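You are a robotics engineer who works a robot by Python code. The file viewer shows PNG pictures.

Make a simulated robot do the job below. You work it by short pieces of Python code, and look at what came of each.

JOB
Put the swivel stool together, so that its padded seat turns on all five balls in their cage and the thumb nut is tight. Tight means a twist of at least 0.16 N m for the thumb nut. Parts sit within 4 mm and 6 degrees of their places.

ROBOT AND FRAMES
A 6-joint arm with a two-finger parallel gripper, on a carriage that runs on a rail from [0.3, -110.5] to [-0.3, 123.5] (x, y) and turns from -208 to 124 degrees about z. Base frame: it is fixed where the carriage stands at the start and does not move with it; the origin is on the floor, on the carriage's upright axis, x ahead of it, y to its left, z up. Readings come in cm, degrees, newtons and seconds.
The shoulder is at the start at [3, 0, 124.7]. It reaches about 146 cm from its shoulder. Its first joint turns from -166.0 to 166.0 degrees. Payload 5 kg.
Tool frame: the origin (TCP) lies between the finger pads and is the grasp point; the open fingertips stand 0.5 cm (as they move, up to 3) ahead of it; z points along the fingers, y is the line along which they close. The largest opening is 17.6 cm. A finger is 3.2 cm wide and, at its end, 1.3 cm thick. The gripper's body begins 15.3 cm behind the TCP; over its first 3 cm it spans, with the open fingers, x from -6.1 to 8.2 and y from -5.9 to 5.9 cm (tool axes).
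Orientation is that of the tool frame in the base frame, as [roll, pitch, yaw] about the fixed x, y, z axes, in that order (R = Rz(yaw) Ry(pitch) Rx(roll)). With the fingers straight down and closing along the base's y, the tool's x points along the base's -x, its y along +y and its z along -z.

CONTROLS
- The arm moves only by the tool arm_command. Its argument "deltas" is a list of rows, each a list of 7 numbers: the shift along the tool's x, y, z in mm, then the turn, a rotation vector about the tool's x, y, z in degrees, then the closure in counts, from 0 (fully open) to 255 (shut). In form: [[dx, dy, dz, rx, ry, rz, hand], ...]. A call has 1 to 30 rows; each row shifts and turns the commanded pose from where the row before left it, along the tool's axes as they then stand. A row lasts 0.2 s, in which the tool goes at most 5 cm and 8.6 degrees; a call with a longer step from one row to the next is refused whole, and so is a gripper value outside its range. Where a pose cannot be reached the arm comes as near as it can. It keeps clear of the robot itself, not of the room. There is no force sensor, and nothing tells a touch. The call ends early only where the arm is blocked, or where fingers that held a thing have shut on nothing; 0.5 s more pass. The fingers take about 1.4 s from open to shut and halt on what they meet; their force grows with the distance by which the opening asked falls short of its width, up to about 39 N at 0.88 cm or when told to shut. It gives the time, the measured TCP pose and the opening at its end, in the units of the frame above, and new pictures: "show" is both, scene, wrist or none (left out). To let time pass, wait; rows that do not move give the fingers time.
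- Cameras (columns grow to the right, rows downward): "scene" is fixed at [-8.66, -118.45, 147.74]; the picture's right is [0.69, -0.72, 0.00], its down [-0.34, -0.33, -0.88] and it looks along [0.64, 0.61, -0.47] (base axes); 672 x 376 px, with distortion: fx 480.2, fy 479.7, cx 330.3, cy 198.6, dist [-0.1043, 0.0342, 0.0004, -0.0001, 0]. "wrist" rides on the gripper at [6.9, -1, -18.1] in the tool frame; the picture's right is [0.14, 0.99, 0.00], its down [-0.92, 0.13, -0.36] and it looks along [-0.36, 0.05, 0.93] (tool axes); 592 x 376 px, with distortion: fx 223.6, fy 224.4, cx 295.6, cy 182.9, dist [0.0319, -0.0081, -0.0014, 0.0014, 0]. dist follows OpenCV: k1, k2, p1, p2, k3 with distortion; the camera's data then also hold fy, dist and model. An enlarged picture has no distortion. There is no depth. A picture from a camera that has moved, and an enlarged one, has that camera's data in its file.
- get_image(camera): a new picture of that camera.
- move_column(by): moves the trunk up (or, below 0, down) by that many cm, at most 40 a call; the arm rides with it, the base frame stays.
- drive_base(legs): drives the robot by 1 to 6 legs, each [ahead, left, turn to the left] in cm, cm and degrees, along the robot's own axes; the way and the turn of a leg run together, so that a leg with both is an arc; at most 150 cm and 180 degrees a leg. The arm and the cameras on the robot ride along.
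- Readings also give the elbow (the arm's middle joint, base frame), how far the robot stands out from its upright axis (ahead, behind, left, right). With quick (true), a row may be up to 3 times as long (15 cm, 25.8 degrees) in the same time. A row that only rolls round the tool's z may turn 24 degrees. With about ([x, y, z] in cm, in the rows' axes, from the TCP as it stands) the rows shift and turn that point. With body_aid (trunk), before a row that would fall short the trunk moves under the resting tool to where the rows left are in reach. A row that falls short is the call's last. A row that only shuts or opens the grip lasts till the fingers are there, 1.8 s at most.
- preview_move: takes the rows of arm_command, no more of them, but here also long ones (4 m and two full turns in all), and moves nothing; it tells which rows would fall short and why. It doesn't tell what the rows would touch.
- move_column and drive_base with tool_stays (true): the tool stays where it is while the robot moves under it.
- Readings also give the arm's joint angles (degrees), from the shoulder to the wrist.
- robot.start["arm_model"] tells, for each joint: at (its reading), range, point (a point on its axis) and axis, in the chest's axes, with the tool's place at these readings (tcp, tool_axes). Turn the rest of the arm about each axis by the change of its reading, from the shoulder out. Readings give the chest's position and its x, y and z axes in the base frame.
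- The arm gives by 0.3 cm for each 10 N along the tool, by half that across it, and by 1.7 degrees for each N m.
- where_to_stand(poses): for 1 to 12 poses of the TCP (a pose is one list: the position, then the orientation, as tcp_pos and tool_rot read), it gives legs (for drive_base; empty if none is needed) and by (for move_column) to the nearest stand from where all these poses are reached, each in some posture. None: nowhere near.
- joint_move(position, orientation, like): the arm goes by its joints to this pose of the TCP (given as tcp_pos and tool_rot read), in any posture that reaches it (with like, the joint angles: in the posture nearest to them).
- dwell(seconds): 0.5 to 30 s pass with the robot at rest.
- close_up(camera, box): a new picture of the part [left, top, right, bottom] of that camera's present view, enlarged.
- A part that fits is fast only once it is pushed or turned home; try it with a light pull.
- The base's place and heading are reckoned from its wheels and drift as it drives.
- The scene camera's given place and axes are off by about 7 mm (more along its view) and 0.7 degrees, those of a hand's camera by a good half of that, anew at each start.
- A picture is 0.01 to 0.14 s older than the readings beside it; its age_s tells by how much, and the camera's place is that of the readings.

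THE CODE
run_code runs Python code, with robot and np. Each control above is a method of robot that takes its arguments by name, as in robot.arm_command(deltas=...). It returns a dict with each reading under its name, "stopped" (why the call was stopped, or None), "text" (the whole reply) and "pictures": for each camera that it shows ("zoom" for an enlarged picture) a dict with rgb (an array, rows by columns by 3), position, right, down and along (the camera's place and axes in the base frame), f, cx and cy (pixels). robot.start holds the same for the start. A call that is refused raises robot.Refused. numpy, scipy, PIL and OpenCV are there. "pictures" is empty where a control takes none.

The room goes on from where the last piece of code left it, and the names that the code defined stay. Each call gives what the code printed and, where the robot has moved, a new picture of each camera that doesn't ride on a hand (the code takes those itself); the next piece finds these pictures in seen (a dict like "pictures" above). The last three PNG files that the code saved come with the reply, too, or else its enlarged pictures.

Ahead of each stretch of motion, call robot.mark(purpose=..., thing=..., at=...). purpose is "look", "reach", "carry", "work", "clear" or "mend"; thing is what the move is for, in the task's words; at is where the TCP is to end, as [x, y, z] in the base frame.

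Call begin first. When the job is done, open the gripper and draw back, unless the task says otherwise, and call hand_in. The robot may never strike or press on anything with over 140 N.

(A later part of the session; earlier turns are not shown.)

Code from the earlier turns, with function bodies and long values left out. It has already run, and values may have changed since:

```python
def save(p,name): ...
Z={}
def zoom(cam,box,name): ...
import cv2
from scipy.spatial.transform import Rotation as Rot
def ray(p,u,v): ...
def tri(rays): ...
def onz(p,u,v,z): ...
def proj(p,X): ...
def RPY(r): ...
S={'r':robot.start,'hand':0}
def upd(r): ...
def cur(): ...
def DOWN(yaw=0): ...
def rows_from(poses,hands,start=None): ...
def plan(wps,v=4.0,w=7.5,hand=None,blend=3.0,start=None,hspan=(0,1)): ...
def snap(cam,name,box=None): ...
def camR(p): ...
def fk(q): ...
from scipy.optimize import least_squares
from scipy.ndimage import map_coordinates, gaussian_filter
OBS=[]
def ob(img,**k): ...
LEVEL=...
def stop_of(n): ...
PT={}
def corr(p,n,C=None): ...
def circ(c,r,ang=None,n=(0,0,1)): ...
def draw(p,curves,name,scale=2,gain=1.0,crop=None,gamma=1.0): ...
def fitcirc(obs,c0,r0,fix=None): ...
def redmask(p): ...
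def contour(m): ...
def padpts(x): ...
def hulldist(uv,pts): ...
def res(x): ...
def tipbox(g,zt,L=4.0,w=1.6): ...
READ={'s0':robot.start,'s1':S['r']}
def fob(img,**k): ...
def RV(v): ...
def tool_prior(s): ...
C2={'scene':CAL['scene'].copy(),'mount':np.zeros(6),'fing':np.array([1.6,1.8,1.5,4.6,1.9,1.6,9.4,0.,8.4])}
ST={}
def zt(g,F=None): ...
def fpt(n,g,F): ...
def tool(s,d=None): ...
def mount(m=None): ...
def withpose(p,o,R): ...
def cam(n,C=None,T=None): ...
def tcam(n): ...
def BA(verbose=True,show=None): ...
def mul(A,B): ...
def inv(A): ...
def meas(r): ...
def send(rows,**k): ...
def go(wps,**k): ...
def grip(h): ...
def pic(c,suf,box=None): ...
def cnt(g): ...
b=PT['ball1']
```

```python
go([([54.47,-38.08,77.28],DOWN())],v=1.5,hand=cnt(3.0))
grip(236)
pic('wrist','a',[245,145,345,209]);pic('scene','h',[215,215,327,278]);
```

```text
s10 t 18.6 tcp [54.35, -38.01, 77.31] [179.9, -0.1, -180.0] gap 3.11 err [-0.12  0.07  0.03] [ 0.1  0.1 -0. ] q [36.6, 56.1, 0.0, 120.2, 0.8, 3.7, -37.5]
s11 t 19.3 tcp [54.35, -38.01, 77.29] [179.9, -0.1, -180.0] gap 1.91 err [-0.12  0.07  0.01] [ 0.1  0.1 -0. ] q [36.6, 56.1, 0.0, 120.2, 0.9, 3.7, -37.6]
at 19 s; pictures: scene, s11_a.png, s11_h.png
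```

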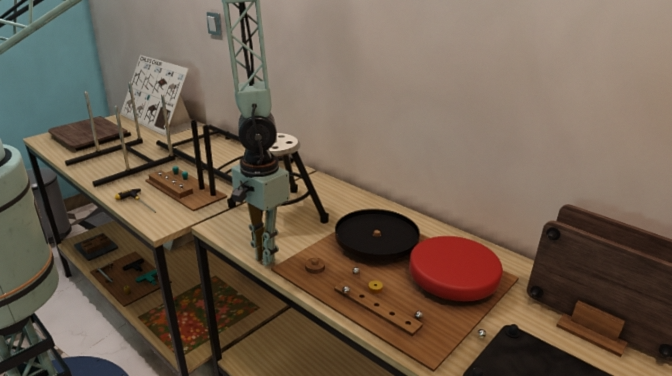

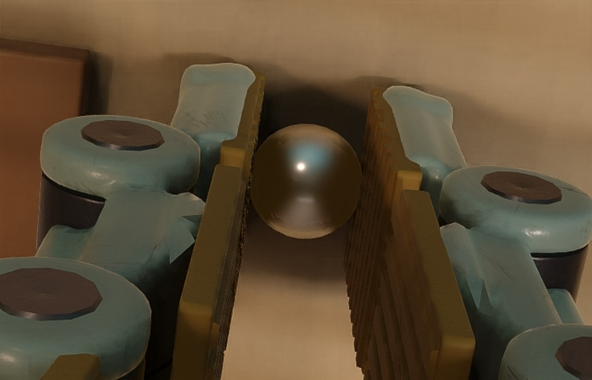

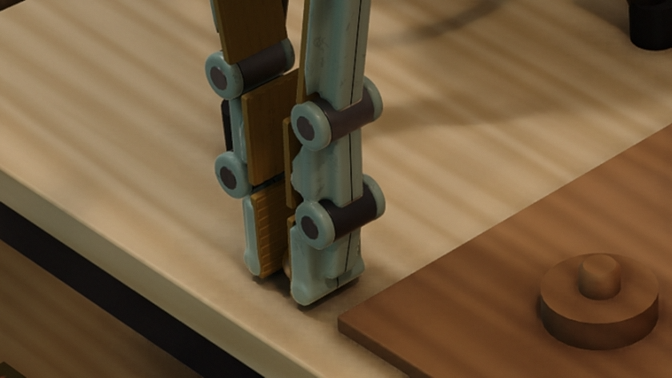

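```python
bt=onz(tcam('s11_a'),305.5,181.5,2.52);print('ball in tool',bt)
def est():
    r=S['r'];p,R=fk(r['joint angles']);a=tool_prior(S['s']);return (2*a[0]+p+[0,0,124.7])/3,a[1]
h=PT['cC']
robot.mark(purpose='carry',thing='ball',at=[h[0],h[1],100.4])
p=S['cmd'][0]
go([([p[0],p[1],105],DOWN()),([h[0],h[1],105],DOWN()),([h[0],h[1],102],DOWN())],blend=8)
pic('wrist','a',[170,90,430,255]);pic('scene','g',[222,108,334,171]);
t,R=est();print(t+R.apply(bt)-h)
```

```text
ball in tool [-0.066  0.012  2.52 ]
s12 t 23.0 tcp [72.71, -17.04, 102.08] [179.9, 0.0, -180.0] gap 1.91 err [-0.26 -0.05  0.08] [0.1 0.  0. ] q [13.7, 37.9, 0.0, 110.7, 0.2, 31.3, -14.1]
[-0.153  0.039  2.239]
at 23 s; pictures: scene, s12_a.png, s12_g.png
```

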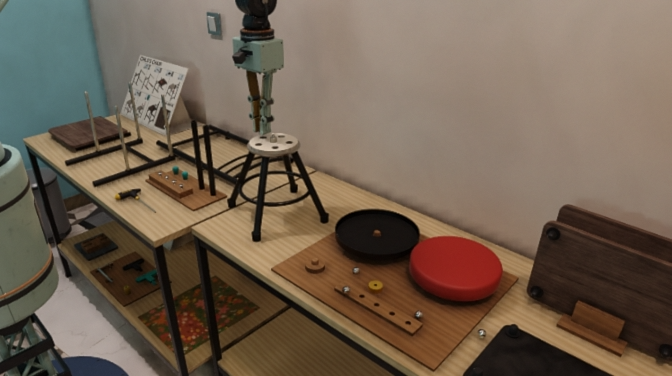

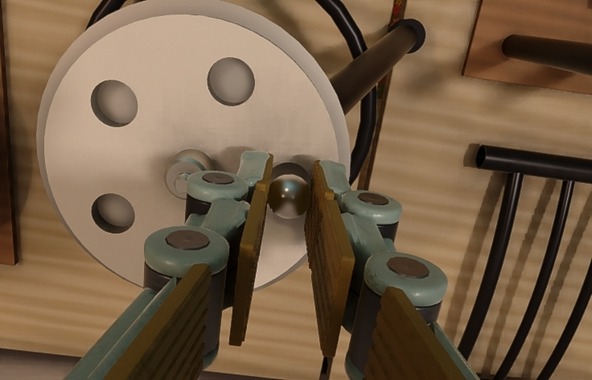

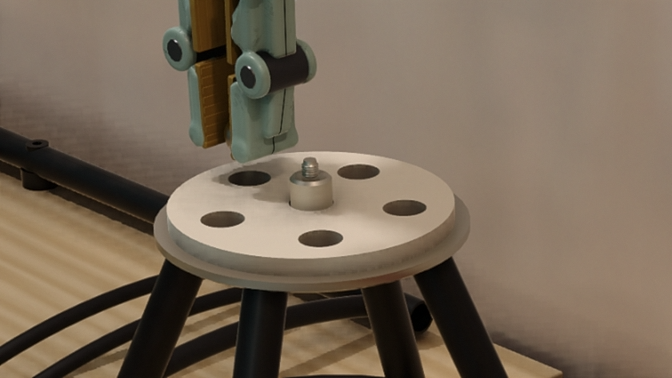

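```python
def resect(s,obs,fobs=()):
    def res(d):
        T={s:tool(s,d)};r=[(proj(cam(i,None,T),PT[n])[0]-np.array(uv))/0.7 for i,n,uv in obs]
        r+=[(proj(cam(i,None,T),T[s][0]+T[s][1].apply(fpt(n,READ[s]['finger_gap'],C2['fing'])))[0]-np.array(uv))/1.5 for i,n,uv in fobs]
        return np.concatenate(r+[d/np.array([.08,.08,.08,.12,.12,.12])])
    o=least_squares(res,np.zeros(6));ST[s]=o.x;print('resect',o.x,'res',np.round(o.fun[:-6],1));return tool(s)
t,R=resect('s12',[('s12_a','cA',(114.5,103)),('s12_a','cB',(231,81.5)),('s12_a','cE',(113,213))],[('s12_g','Rk',(175,50.5)),('s12_g','Lk',(248,76.5))])
e=t+R.apply(bt)-h;print(e)
p=S['cmd'][0]
go([([p[0]-e[0],p[1]-e[1],100.38],DOWN())],v=0.9)
grip(int(cnt(3.0)))
pic('wrist','a',[170,90,430,255]);pic('scene','g',[222,108,334,171]);
```

```text
resect [ 0.061 -0.03  -0.048 -0.008 -0.007  0.032] res [-0.3  0.   0.  -0.3  0.4  0.5 -1.1 -0.8  0.3  0.1]
[-0.133  0.007  2.187]
s13 t 23.9 tcp [72.97, -16.94, 100.41] [180.0, -0.1, -180.0] gap 1.91 err [-0.13  0.06  0.03] [-0.   0.1  0. ] q [13.7, 39.2, 0.0, 110.8, 0.1, 29.9, -13.9]
s14 t 24.7 tcp [72.9, -17.1, 100.36] [180.0, -0.1, -180.0] gap 3.04 err [-0.2  -0.1  -0.02] [-0.   0.1  0. ] q [13.7, 39.2, 0.0, 110.8, 0.0, 30.0, -13.9]
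at 25 s; pictures: scene, s14_a.png, s14_g.png
```

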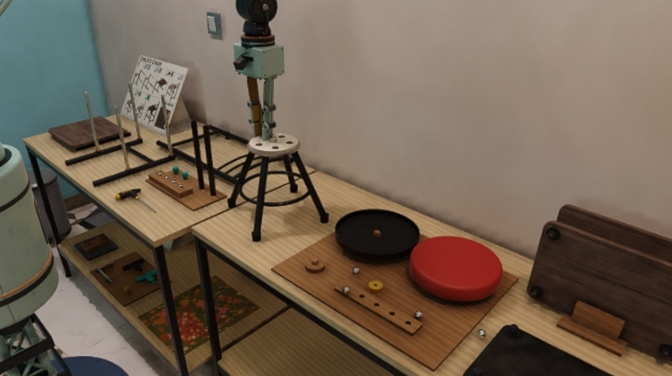

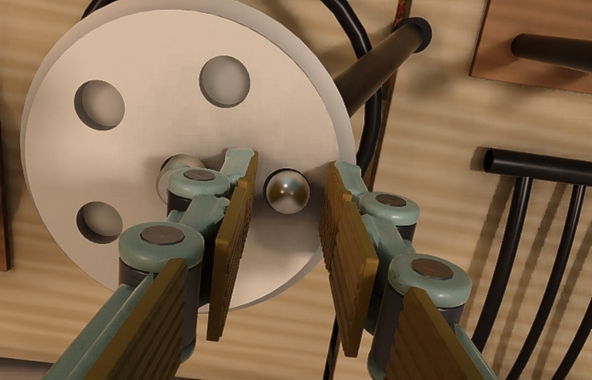

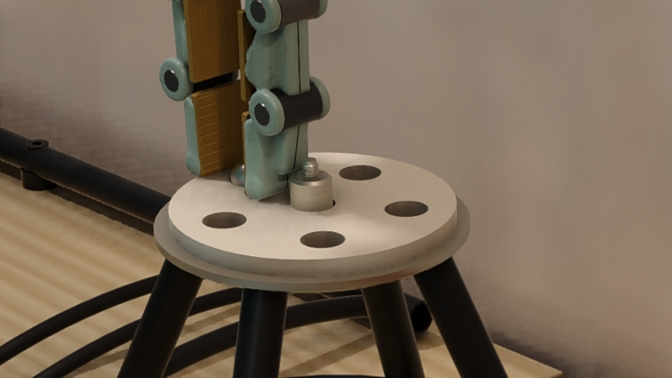

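```python
def holes(n,names):
    p=cam(n);g=Z[n]['rgb'].astype(float).mean(2);out={}
    for k in names:
        uv=proj(p,PT[k])[0];ring=proj(p,circ(PT[k],1.45));bg=np.median(map_coordinates(g,ring[:,::-1].T,order=1))
        m=np.zeros(g.shape,np.uint8);cv2.fillPoly(m,[np.round(ring).astype(np.int32)],1)
        dk=((g<bg*0.8)&(m>0)).astype(np.uint8);ys,xs=np.nonzero(dk)
        out[k]=onz(p,xs.mean(),ys.mean(),PT[k][2]);print(k,len(xs),out[k])
    return out
H=holes('s14_g',['cA','cB','cD','cE'])
def reach_ball(b,off=(0,0),gap=3.4):
    p=S['cmd'][0];x,y=b[0]+off[0],b[1]+off[1]
    robot.mark(purpose='reach',thing='ball',at=[x,y,b[2]+2.5])
    go([([p[0],p[1],106],DOWN()),([x,y,101],DOWN()),([x,y,b[2]+5.5],DOWN())],blend=12,hand=cnt(gap),hspan=(0.2,0.5))
    n=pic('wrist','a',[205,115,395,237]);draw(cam(n),[circ(b,.95,n=ray(cam(n),*proj(cam(n),b)[0])[1],ang=np.arange(0,360,15))],'a.png')
reach_ball(PT['ball2'])
```

```text
cA 625 [ 70.354 -25.245  97.314]
cB 605 [ 68.682 -20.237  97.316]
cD 543 [ 77.202 -20.219  97.315]
cE 575 [ 75.63  -25.225  97.309]
s15 t 29.0 tcp [65.78, -59.02, 81.0] [179.8, -0.2, -179.9] gap 3.33 err [-0.16 -0.15 -0.06] [0.2 0.2 0.1] q [43.2, 60.6, 0.0, 89.1, 0.2, 30.5, -43.6]
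at 29 s; pictures: scene, s15_a.png, a.png
```

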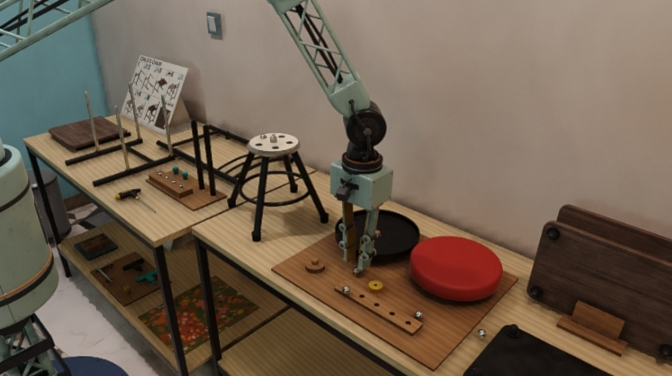

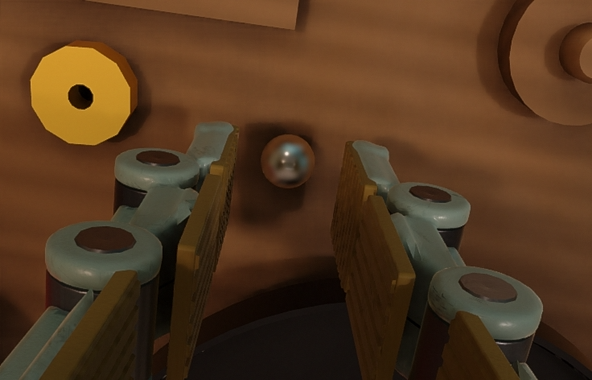

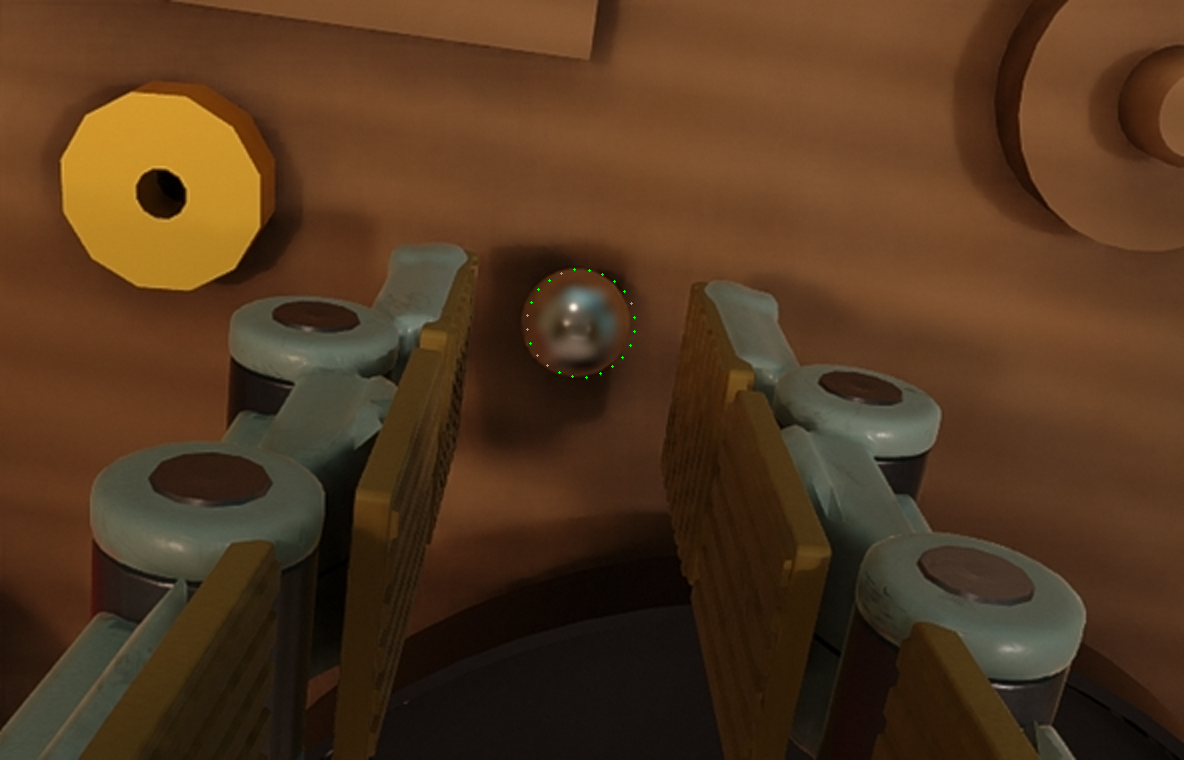

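```python
pic('wrist','n',[200,125,266,167]);ob('s15_a',ball2=(288,161),nut=(80.5,96.5),rc1=(295.5,30))
def take_ball(b,off=(0,0),R=None):
    go([([b[0]+off[0]+0.08,b[1]+off[1]+0.03,b[2]+2.5],R or DOWN())],v=1.5)
    r=grip(236);return 1.6<r['finger_gap']<2.1
def carry_ball(h,off=(0,0),R=None):
    p=S['cmd'][0];x,y=h[0]+off[0]+0.08,h[1]+off[1];R=R or DOWN()
    robot.mark(purpose='carry',thing='ball',at=[x,y,100.5])
    go([([p[0],p[1],105],R),([x,y,105.5],R),([x,y,102],R)],blend=12)
    pic('wrist','a',[170,90,430,255]);pic('scene','g',[222,108,334,171])
if take_ball(PT['ball2']): carry_ball(H['cD'])
```

```text
s16 t 30.2 tcp [65.87, -58.87, 77.91] [179.8, -0.1, -179.9] gap 3.33 err [-0.15 -0.03 -0.15] [0.2 0.1 0.1] q [43.2, 62.7, 0.0, 88.8, 0.2, 28.7, -43.6]
s17 t 31.6 tcp [65.86, -58.87, 77.93] [179.8, -0.1, -179.9] gap 1.88 err [-0.16 -0.03 -0.13] [0.2 0.1 0.1] q [43.2, 62.7, 0.0, 88.8, 0.2, 28.6, -43.6]
s18 t 35.8 tcp [77.02, -20.04, 101.91] [179.8, -0.1, -179.9] gap 1.88 err [-0.26  0.18 -0.09] [0.2 0.1 0.1] q [15.2, 40.7, 0.0, 103.8, 0.4, 35.6, -15.7]
at 36 s; pictures: scene, s15_n.png, s18_a.png, s18_g.png
```

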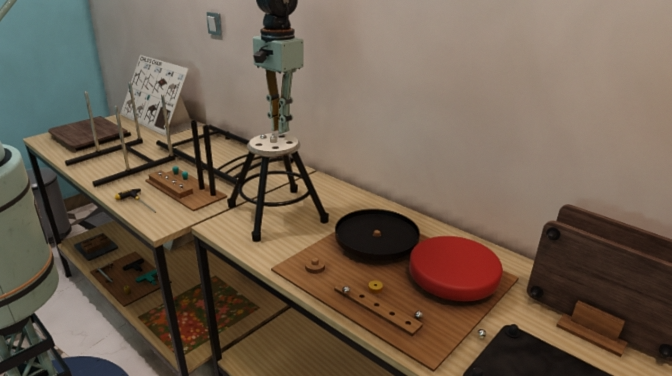

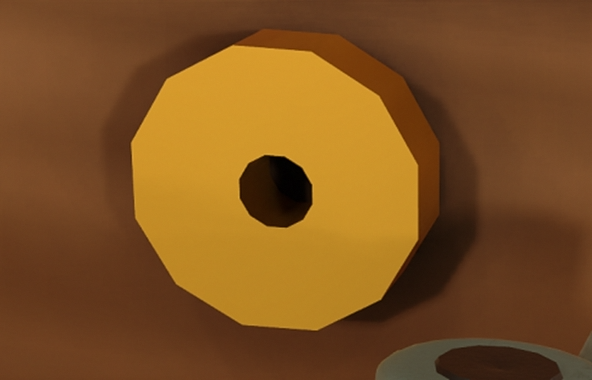

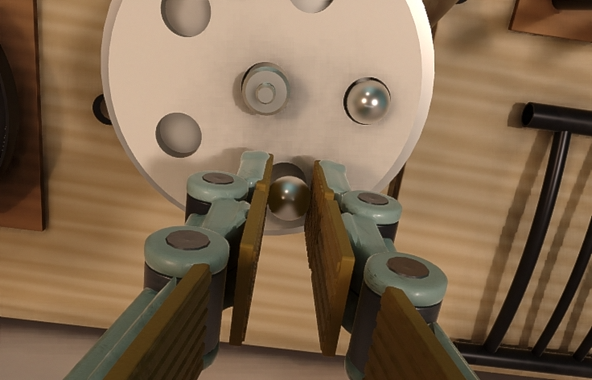

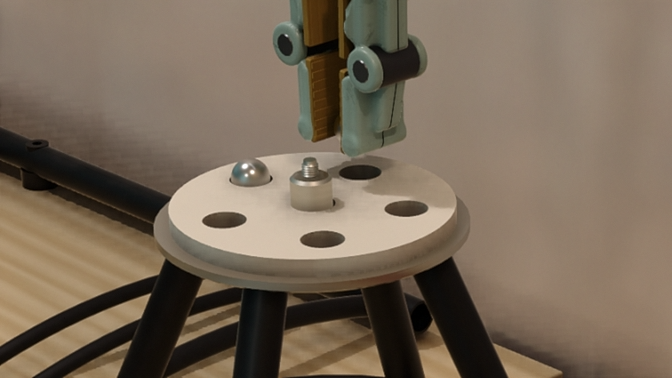

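```python
for k in 'ABCDE': PT['d'+k]=PT['c'+k]+[-0.02,-0.12,0]
t,R=resect('s18',[('s18_a','dE',(178.5,135)),('s18_a','dC',(366,100)),('s18_a','stud',(265,94))],[('s18_g','Rk',(285.5,44.5)),('s18_g','Lk',(361.5,71))])
def set_ball(h,uv,zb=2.45,z=100.52):
    s=S['s'];t,R=tool(s);bt=onz(tcam(s+'_a'),*uv,zb);e=t+R.apply(bt)-h;print('bt',bt,'e',e);assert np.abs(e[:2]).max()<0.6
    p,Q=S['cmd']
    go([([p[0]-e[0],p[1]-e[1],z],Q)],v=0.9)
    grip(int(cnt(2.9)))
    pic('wrist','a',[170,90,430,255]);pic('scene','g',[222,108,334,171])
set_ball(PT['dD'],(289,199.5))
```

```text
resect [ 0.067  0.033 -0.013  0.031  0.019 -0.044] res [-0.2 -0.7  0.9  0.3 -0.2  0.5 -0.8 -0.5 -0.3  0. ]
bt [-0.181  0.026  2.45 ] e [0.002 0.227 2.207]
s19 t 36.7 tcp [77.03, -20.35, 100.45] [179.8, -0.2, -179.9] gap 1.88 err [-0.25  0.1  -0.07] [0.2 0.2 0.1] q [15.5, 41.8, 0.0, 103.8, 0.3, 34.5, -15.9]
s20 t 37.5 tcp [77.03, -20.34, 100.48] [179.9, -0.1, -179.9] gap 2.9 err [-0.25  0.11 -0.04] [0.1 0.1 0.1] q [15.4, 41.8, 0.0, 103.9, 0.3, 34.4, -15.8]
at 38 s; pictures: scene, s20_a.png, s20_g.png
```

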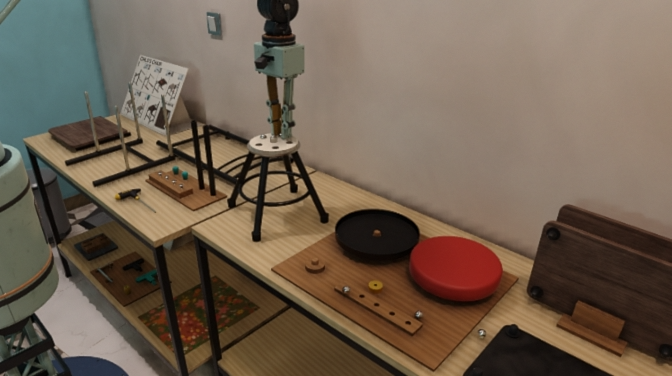

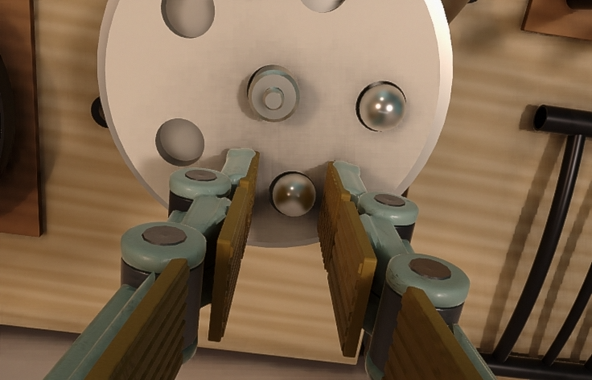

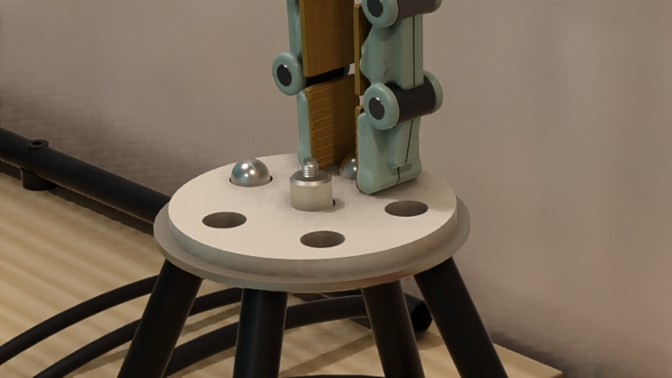

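```python
reach_ball(PT['ball3'])
```

```text
s21 t 41.8 tcp [57.67, -62.73, 82.31] [-179.8, -0.2, -179.8] gap 3.34 err [-0.04  0.05  0.19] [-0.2  0.2  0.2] q [48.8, 58.1, 0.0, 94.4, -0.5, 27.5, -48.6]
at 42 s; pictures: scene, s21_a.png, a.png
```

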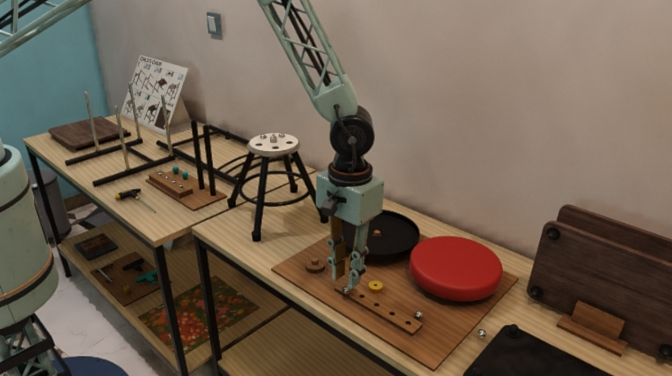

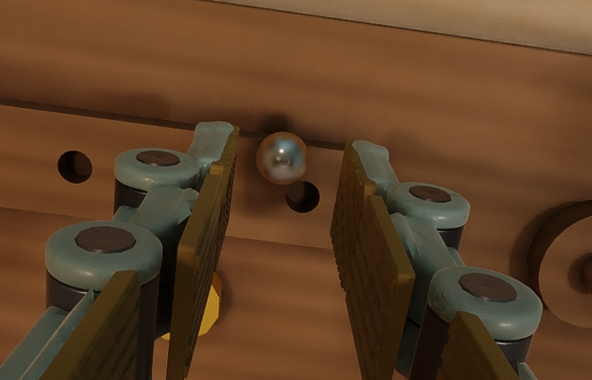

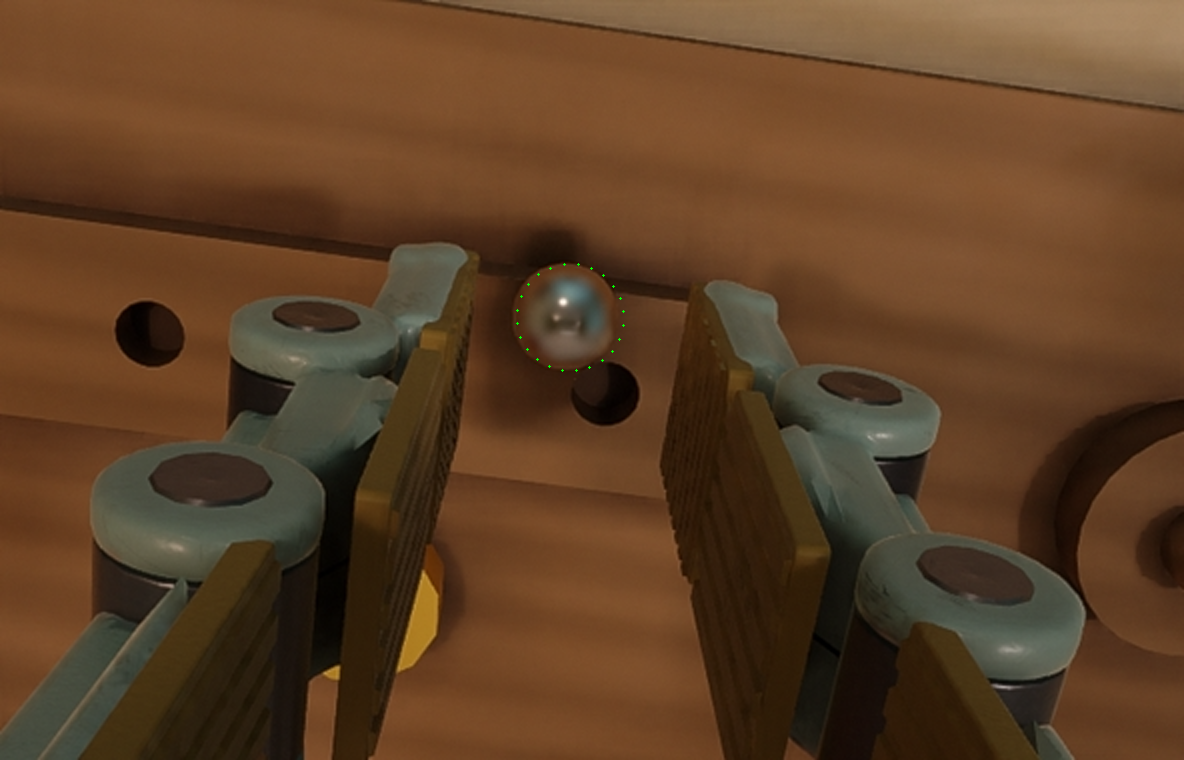

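```python
if take_ball(PT['ball3']-[0,0,0.12],off=(-0.05,-0.13)): carry_ball(PT['dB'],off=(0.05,-0.1))
```

```text
s22 t 43.0 tcp [57.78, -62.63, 79.0] [-179.7, -0.1, -179.8] gap 3.34 err [ 0.04  0.25 -0.  ] [-0.3  0.1  0.2] q [48.8, 60.5, 0.0, 93.8, -0.5, 25.7, -48.6]
s23 t 43.9 tcp [57.77, -62.63, 79.03] [-179.7, -0.1, -179.8] gap 1.89 err [0.03 0.25 0.03] [-0.3  0.1  0.2] q [48.8, 60.5, 0.0, 93.8, -0.5, 25.6, -48.6]
s24 t 48.4 tcp [68.45, -20.47, 102.22] [179.9, 0.2, -179.8] gap 1.89 err [-0.36 -0.14  0.22] [ 0.1 -0.2  0.2] q [17.3, 36.2, 0.0, 115.1, 0.2, 28.7, -17.6]
at 48 s; pictures: scene, s24_a.png, s24_g.png
```

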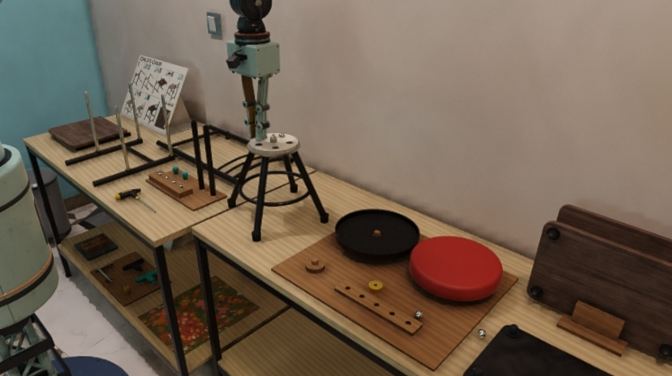

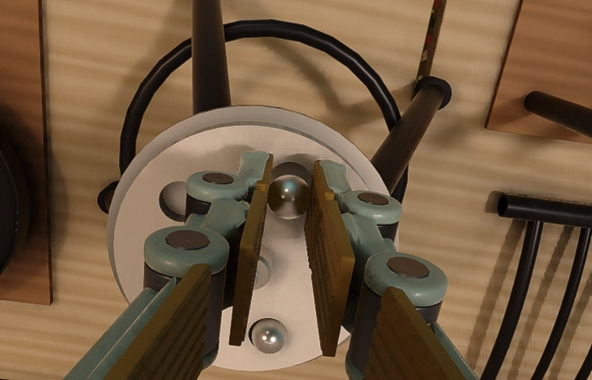

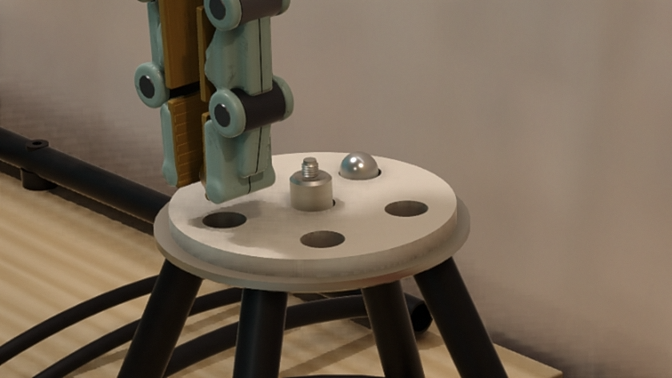

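```python
t,R=resect('s24',[('s24_a','dA',(181.3,201.5)),('s24_a','dB',(292.5,183))],[('s24_g','Rk',(146,86.5)),('s24_g','Lk',(222,115))])
set_ball(PT['dB'],(289,197.5),z=100.4)
```

```text
resect [-0.031 -0.008 -0.061 -0.003 -0.     0.002] res [ 1.5 -0.1 -1.8  0.  -0.1 -0.2  0.7  0.2]
bt [-0.091  0.014  2.45 ] e [-0.125 -0.131  2.361]
s25 t 49.4 tcp [68.71, -20.19, 100.52] [180.0, 0.1, -179.8] gap 1.89 err [-0.22  0.01  0.12] [ 0.  -0.1  0.2] q [17.1, 37.5, 0.0, 115.2, 0.1, 27.3, -17.3]
s26 t 50.2 tcp [68.72, -20.19, 100.49] [180.0, 0.1, -179.8] gap 2.96 err [-0.21  0.01  0.09] [ 0.  -0.1  0.2] q [17.1, 37.5, 0.0, 115.2, 0.1, 27.2, -17.3]
at 50 s; pictures: scene, s26_a.png, s26_g.png
```

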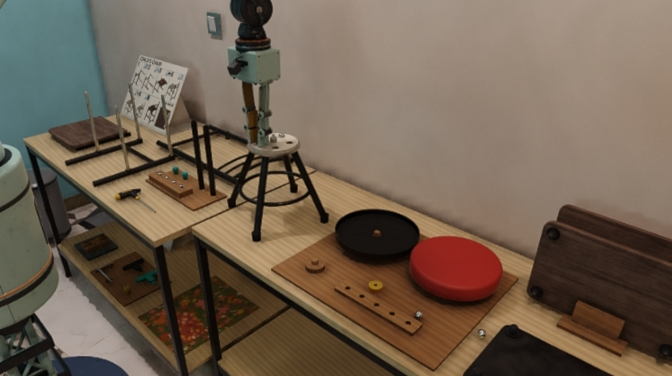

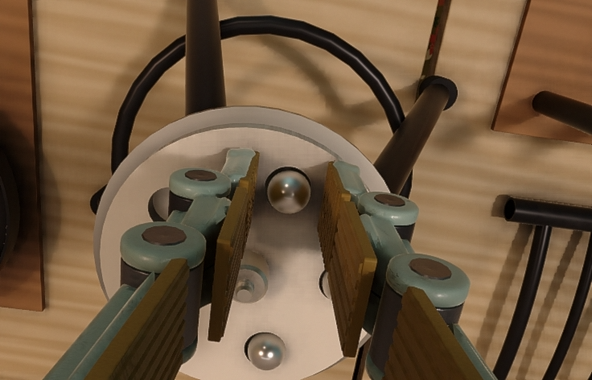

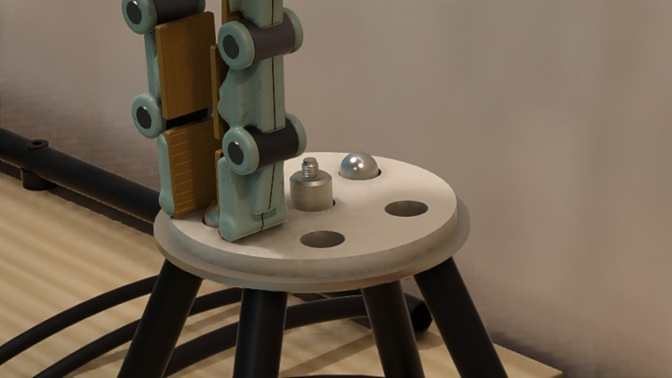

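```python
reach_ball(PT['ball4'],off=(0.55,0));pic('wrist','w');
```

```text
s27 t 55.3 tcp [63.51, -79.6, 81.02] [179.7, -0.1, -179.9] gap 3.22 err [-0.23 -0.3  -0.05] [0.3 0.1 0.1] q [52.7, 69.8, 0.0, 63.0, 0.1, 47.5, -53.0]
at 55 s; pictures: scene, s27_a.png, a.png, s27_w.png
```

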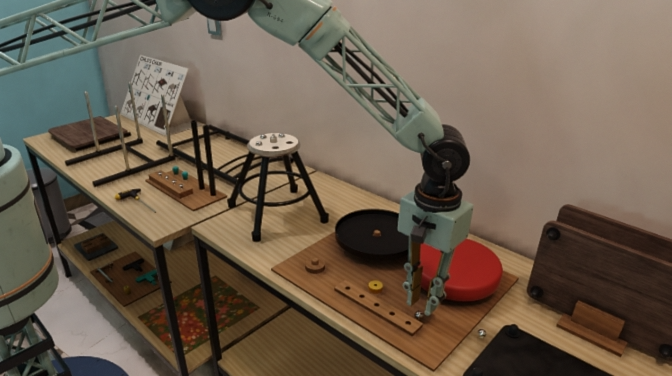

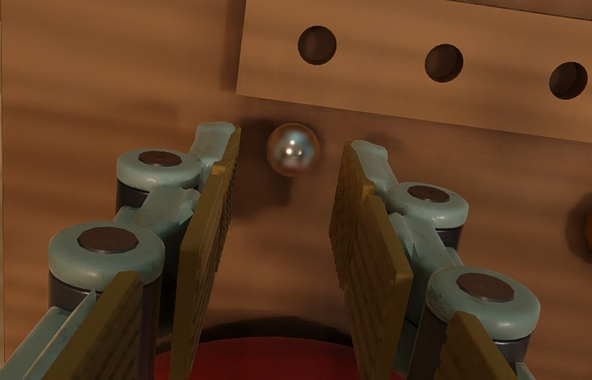

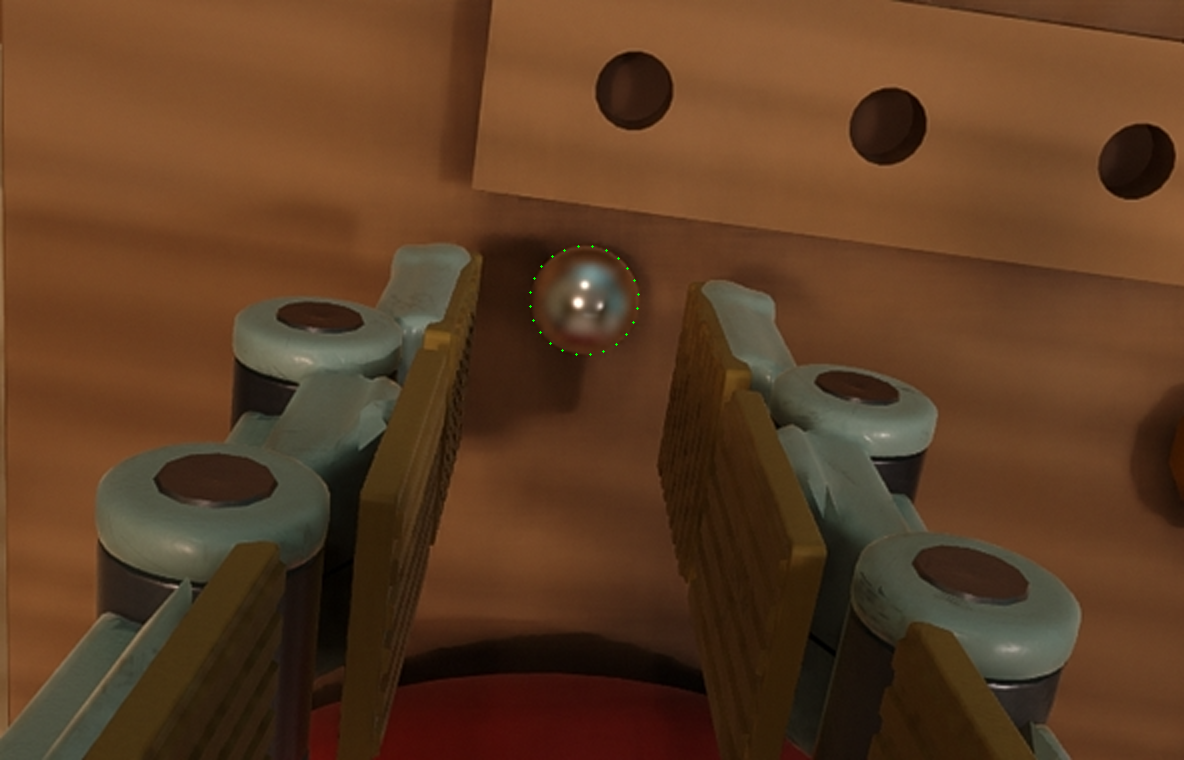

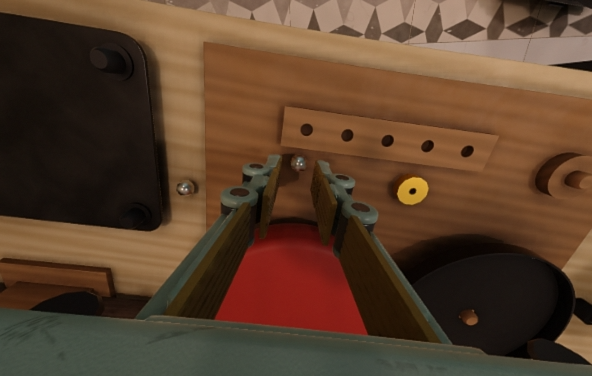

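```python
pic('wrist','b',[110,140,260,236]);pic('wrist','c',[370,150,590,330])
ob('s27_a',ball4=(293.5,150),r5=(317,45),r4=(444,63),r3=(568,80.5))
if take_ball(PT['ball4'],off=(0.5,0.12)): carry_ball(PT['dE'],off=(0.5,-0.1))
save(Z['s27_b'],'a.png')
```

```text
s28 t 56.5 tcp [63.6, -79.11, 78.12] [179.7, -0.1, -179.9] gap 3.22 err [-0.17  0.04  0.05] [0.3 0.1 0.1] q [52.6, 71.4, 0.0, 63.0, 0.1, 45.8, -52.9]
s29 t 57.7 tcp [63.6, -79.11, 78.15] [179.7, 0.0, -179.9] gap 1.87 err [-0.17  0.04  0.08] [0.3 0.  0.1] q [52.6, 71.4, 0.0, 63.0, 0.1, 45.8, -52.9]
s30 t 62.8 tcp [76.18, -25.23, 102.11] [-180.0, 0.2, 180.0] gap 1.87 err [-0.03  0.1   0.11] [-0.  -0.2 -0. ] q [19.1, 41.0, 0.0, 102.8, 0.1, 36.0, -19.3]
at 63 s; pictures: scene, s30_a.png, s30_g.png, a.png
```

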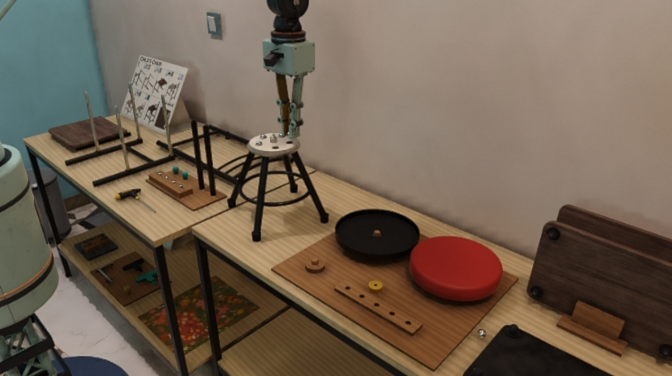

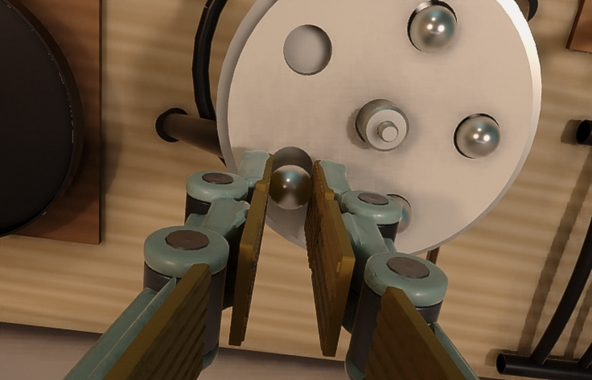

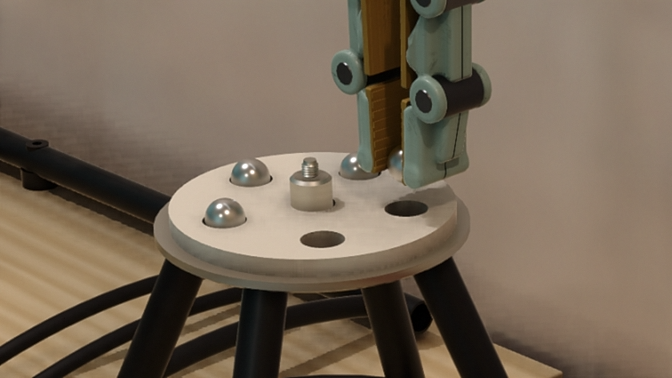

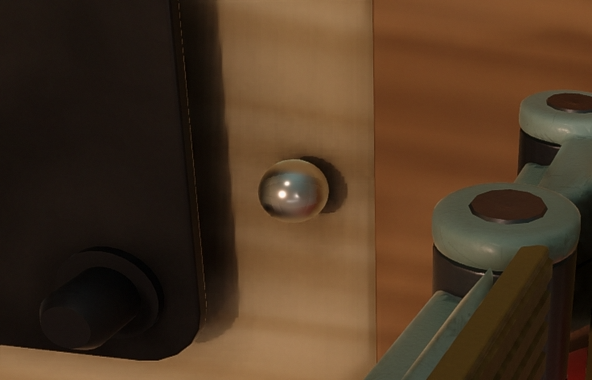

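```python
t,R=resect('s30',[('s30_a','dA',(307.5,50)),('s30_a','stud',(389,132.5))],[('s30_g','Rk',(344,74)),('s30_g','Lk',(423.5,102))])
set_ball(PT['dE'],(290.5,187),zb=2.53,z=100.42)
ob('s27_b',ball5=(293.5,190.5))
BA(show=['ball5','ball4','nut','stud','peg'])
print('board edge',onz(cam('s27_b'),375,190,74.55),'black plate',onz(cam('s27_b'),195,190,75.5),onz(cam('s27_b'),195,190,74.5))
def prev(wps,**k):
    rows=plan(wps,start=S['cmd'],v=12,w=22,**k);print(len(rows),robot.preview_move(deltas=rows)['text'])
R5=Rot.from_euler('x',-10,degrees=True)*DOWN(-90);z5=R5.apply([0,0,1]);print(z5)
b=PT['ball5'];g5=b-z5*2.48;p=S['cmd'][0]
prev([([p[0],p[1],106],DOWN()),(g5-z5*18,R5),(g5,R5)])
```

```text
resect [-0.007 -0.018 -0.103  0.016  0.014 -0.046] res [ 0.2 -1.2 -0.   1.3 -0.4 -0.9  0.1 -0.8]
bt [0.36  0.015 2.53 ] e [ 0.184 -0.     2.219]
s31 t 63.8 tcp [75.92, -25.38, 100.51] [-180.0, 0.1, 180.0] gap 1.87 err [-0.11 -0.05  0.09] [-0.  -0.1 -0. ] q [19.2, 41.9, 0.0, 103.5, 0.0, 34.6, -19.3]
s32 t 64.6 tcp [75.92, -25.37, 100.52] [-180.0, 0.1, 180.0] gap 2.98 err [-0.11 -0.04  0.1 ] [-0.  -0.1 -0. ] q [19.1, 41.9, 0.0, 103.5, 0.0, 34.6, -19.3]
scene [-0.419  0.09   0.276 -0.829 -0.193 -0.883] [0.187 0.149 0.184 0.072 0.1   0.072]
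mount [ 0.46  -0.064 -0.109  0.122 -0.432  0.089] [0.044 0.029 0.06  0.068 0.105 0.047]
fing [1.591 1.74  1.767 4.463 1.735 1.893 9.469 0.017 9.047] [0.012 0.029 0.03  0.057 0.036 0.034 0.058 0.026 0.307]
s6 [-0.009 -0.031 -0.016 -0.004  0.004 -0.004] [ 72.993 -21.595 100.767] [-179.924   -0.126  179.738]
s8 [ 0.035 -0.028  0.037  0.     0.002  0.006] [ 73.036 -21.555  98.416] [-179.945   -0.12   179.856]
s9 [-0.019  0.003 -0.02   0.011  0.022  0.037] [ 54.233 -38.353  80.385] [ 179.746   -0.251 -179.761]
ball5 [ 68.307 -92.097  74.758] [0.081 0.071 0.081]
ball4 [ 63.187 -79.29   75.583] [0.058 0.052 0.078]
nut [ 64.558 -66.093  75.938] [0.053 0.045 0.078]
stud [ 72.986 -21.547  99.429] [0.052 0.046 0.075]
peg [ 80.697 -53.709  78.025] [0.073 0.049 0.098]
rms 0.37972940024005114 [('s8_g', 'stud', array([0.9, 1.9]))]
board edge [ 68.059 -89.766  74.55 ] black plate [ 68.319 -94.569  75.5  ] [ 68.828 -95.154  74.5  ]
[ 0.    -0.174 -0.985]
9 every row is in reach
at 65 s; pictures: scene, s32_a.png, s32_g.png
```

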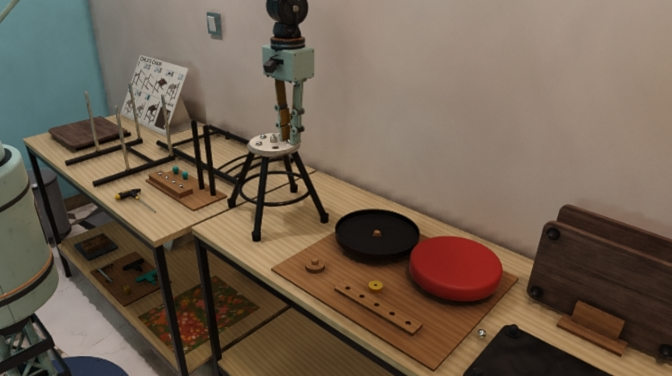

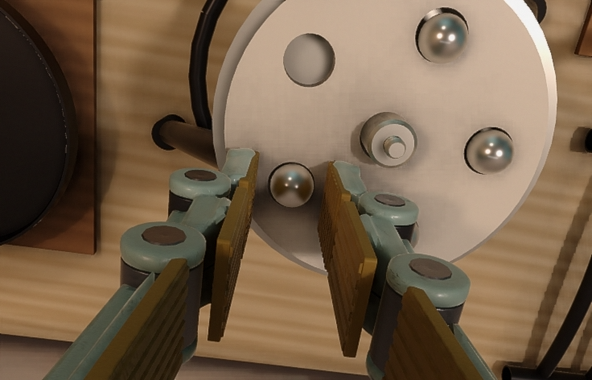

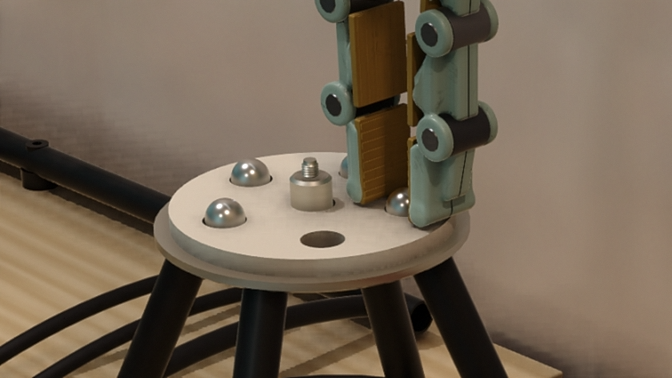

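```python
snap('scene','sx_full');print('panel',onz(cam('sx_full'),527,298,73.8),onz(cam('sx_full'),557,327,73.8))
robot.mark(purpose='reach',thing='ball',at=list(g5))
go([([p[0],p[1],106],DOWN()),(g5-z5*20,R5),(g5-z5*3.2,R5)],blend=12,hand=cnt(3.4),hspan=(0.2,0.5))
n=pic('wrist','a',[205,115,395,237]);draw(cam(n),[circ(b,.95,n=ray(cam(n),*proj(cam(n),b)[0])[1],ang=np.arange(0,360,15))],'a.png')
pic('wrist','w');pic('scene','g',[420,275,550,348]);
```

```text
panel [ 87.662 -94.283  73.8  ] [  82.679 -103.524   73.8  ]
s33 t 69.8 tcp [68.16, -91.02, 80.41] [-179.8, 9.9, 89.8] gap 3.23 err [-0.15  0.09  0.06] [ 0.1  0.2 -0.2] q [52.6, 78.3, 0.0, 42.4, -7.7, 51.7, 42.0]
at 70 s; pictures: scene, a.png, s33_w.png, s33_g.png
```

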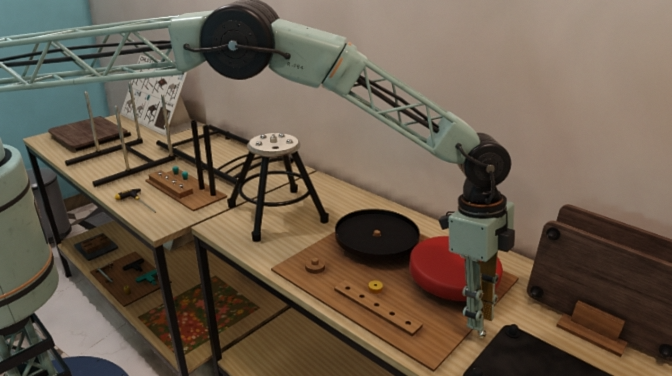

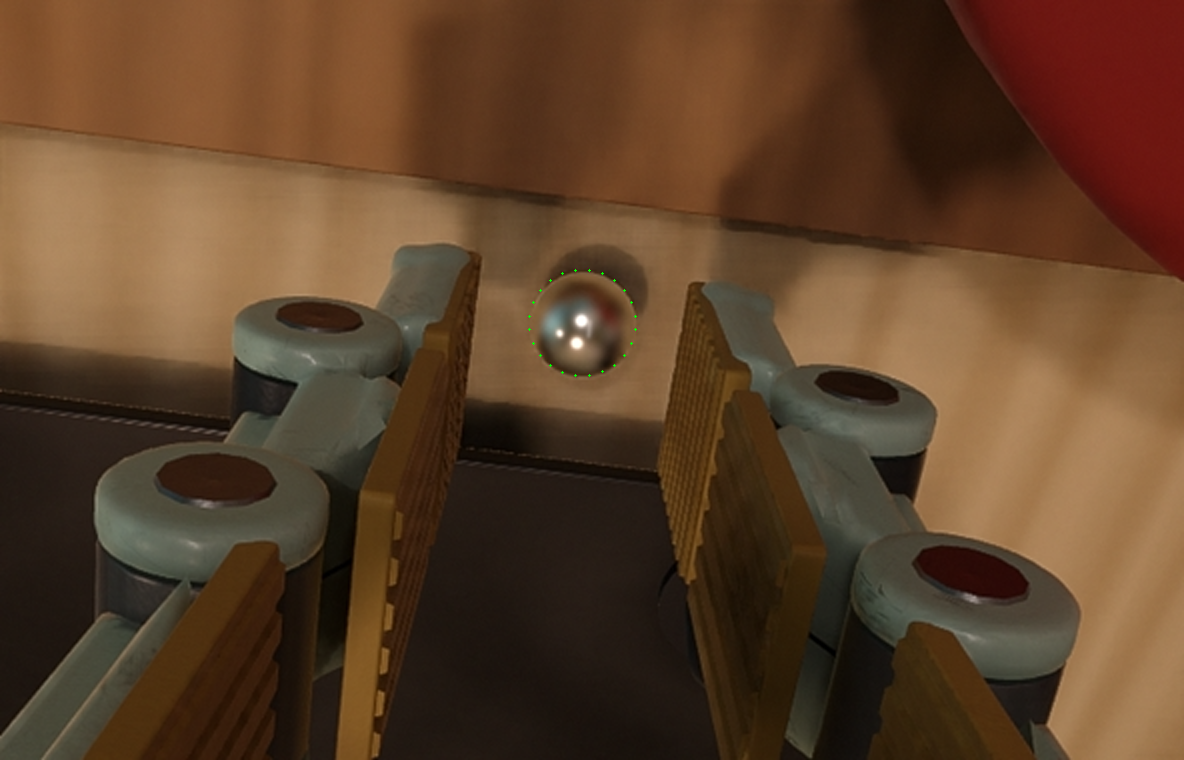

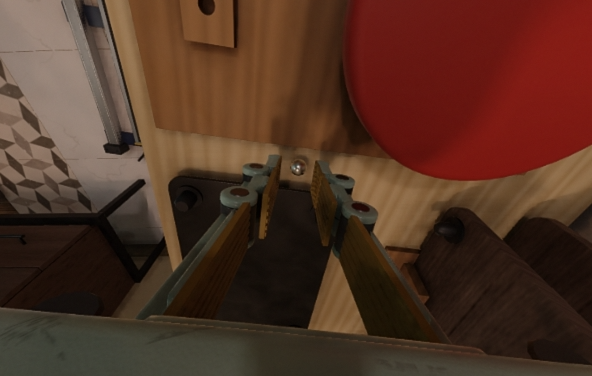

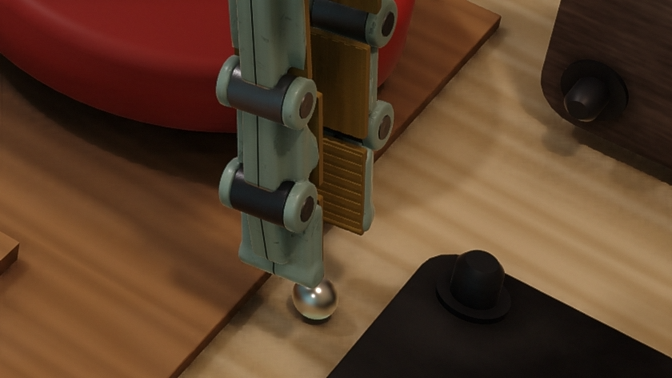

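```python
pic('wrist','p',[300,0,592,188]);ob('s33_a',ball5=(291,162));fob('s33_g',LK=(307.5,209),LM=(306.5,105),RK=(385,126))
go([(g5+[0.08,0,-0.02],R5)],v=1.5)
r=grip(236)
if 1.6<r['finger_gap']<2.1:
    h=PT['dA'];x,y=h[0]+0.12,h[1]-0.05
    robot.mark(purpose='carry',thing='ball',at=[x,y,100.5])
    go([(g5-z5*27,R5),([x,y,105.5],DOWN(-90)),([x,y,102],DOWN(-90))],blend=12)
    pic('wrist','a',[170,90,430,255]);pic('scene','g',[222,108,334,171]);pic('wrist','w')
```

```text
s34 t 71.0 tcp [68.27, -91.66, 77.34] [-179.8, 9.8, 89.8] gap 3.23 err [-0.12  0.01  0.16] [ 0.2  0.2 -0.2] q [52.8, 81.7, 0.0, 38.2, -7.6, 52.6, 41.6]
s35 t 72.3 tcp [68.26, -91.65, 77.38] [-179.8, 9.9, 89.8] gap 1.89 err [-0.13  0.02  0.2 ] [ 0.1  0.2 -0.2] q [52.8, 81.6, 0.0, 38.4, -7.6, 52.5, 41.7]
s36 t 77.9 tcp [70.2, -25.33, 102.07] [179.9, -0.1, 89.9] gap 1.89 err [-0.24 -0.03  0.07] [ 0.1 -0.1 -0.1] q [20.6, 37.9, 0.0, 110.7, 0.1, 31.3, 69.4]
at 78 s; pictures: scene, s36_a.png, s36_g.png, s36_w.png
```

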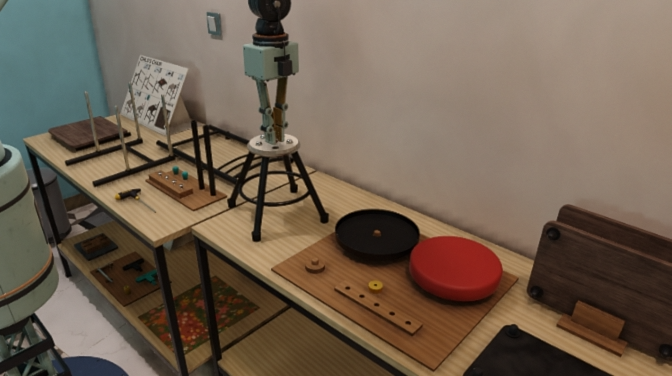

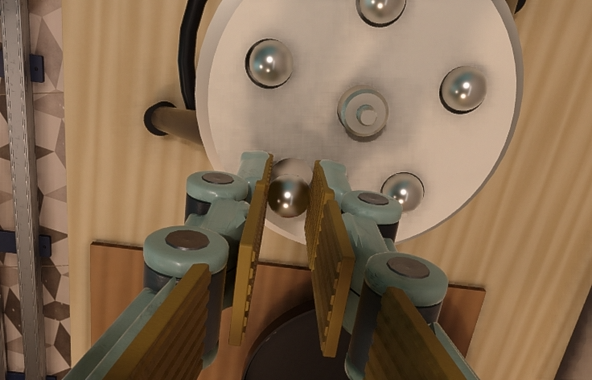

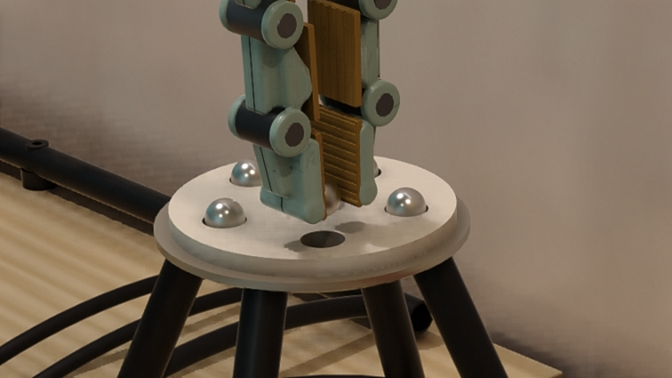

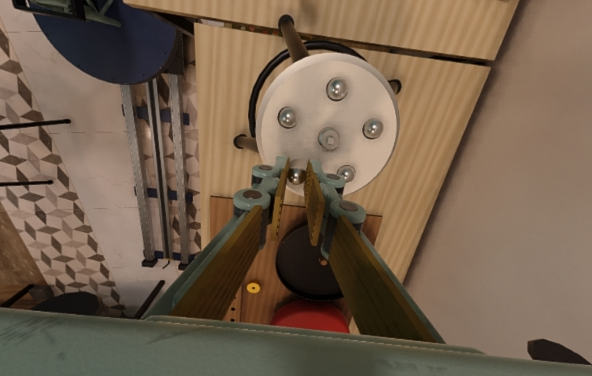

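```python
t,R=resect('s36',[('s36_a','dB',(269.5,63.5)),('s36_a','dD',(463.5,89.5)),('s36_a','stud',(369,117))],[('s36_g','RK',(384.5,104.5)),('s36_g','LK',(294,134.5)),('s36_g','LM',(286.5,26))])
ob('s36_a',stud=(369,117));fob('s36_g',RK=(384.5,104.5),LK=(294,134.5),LM=(286.5,26));ob('s30_a',stud=(389,132.5));fob('s30_g',Rk=(344,74),Lk=(423.5,102));ob('s18_a',stud=(265,94));fob('s18_g',Rk=(285.5,44.5),Lk=(361.5,71))
set_ball(PT['dA'],(289,196),zb=2.55,z=100.45)
```

```text
resect [-0.022 -0.011 -0.012 -0.019 -0.003 -0.037] res [-0.  -0.1 -0.3  0.8  0.4 -0.4  0.8 -0.1 -0.   0.1 -0.1 -0.2]
bt [-0.059  0.009  2.55 ] e [-0.1   -0.095  2.174]
s37 t 78.8 tcp [70.51, -25.22, 100.37] [-180.0, -0.1, 89.9] gap 1.89 err [-0.04 -0.01 -0.08] [ 0.1 -0.  -0.1] q [20.4, 39.2, 0.0, 110.7, -0.1, 30.1, 69.7]
s38 t 79.6 tcp [70.47, -25.03, 100.57] [179.9, -0.1, 89.9] gap 2.93 err [-0.08  0.18  0.12] [ 0.1 -0.1 -0.1] q [20.4, 39.1, 0.0, 110.8, 0.0, 30.0, 69.7]
at 80 s; pictures: scene, s38_a.png, s38_g.png
```

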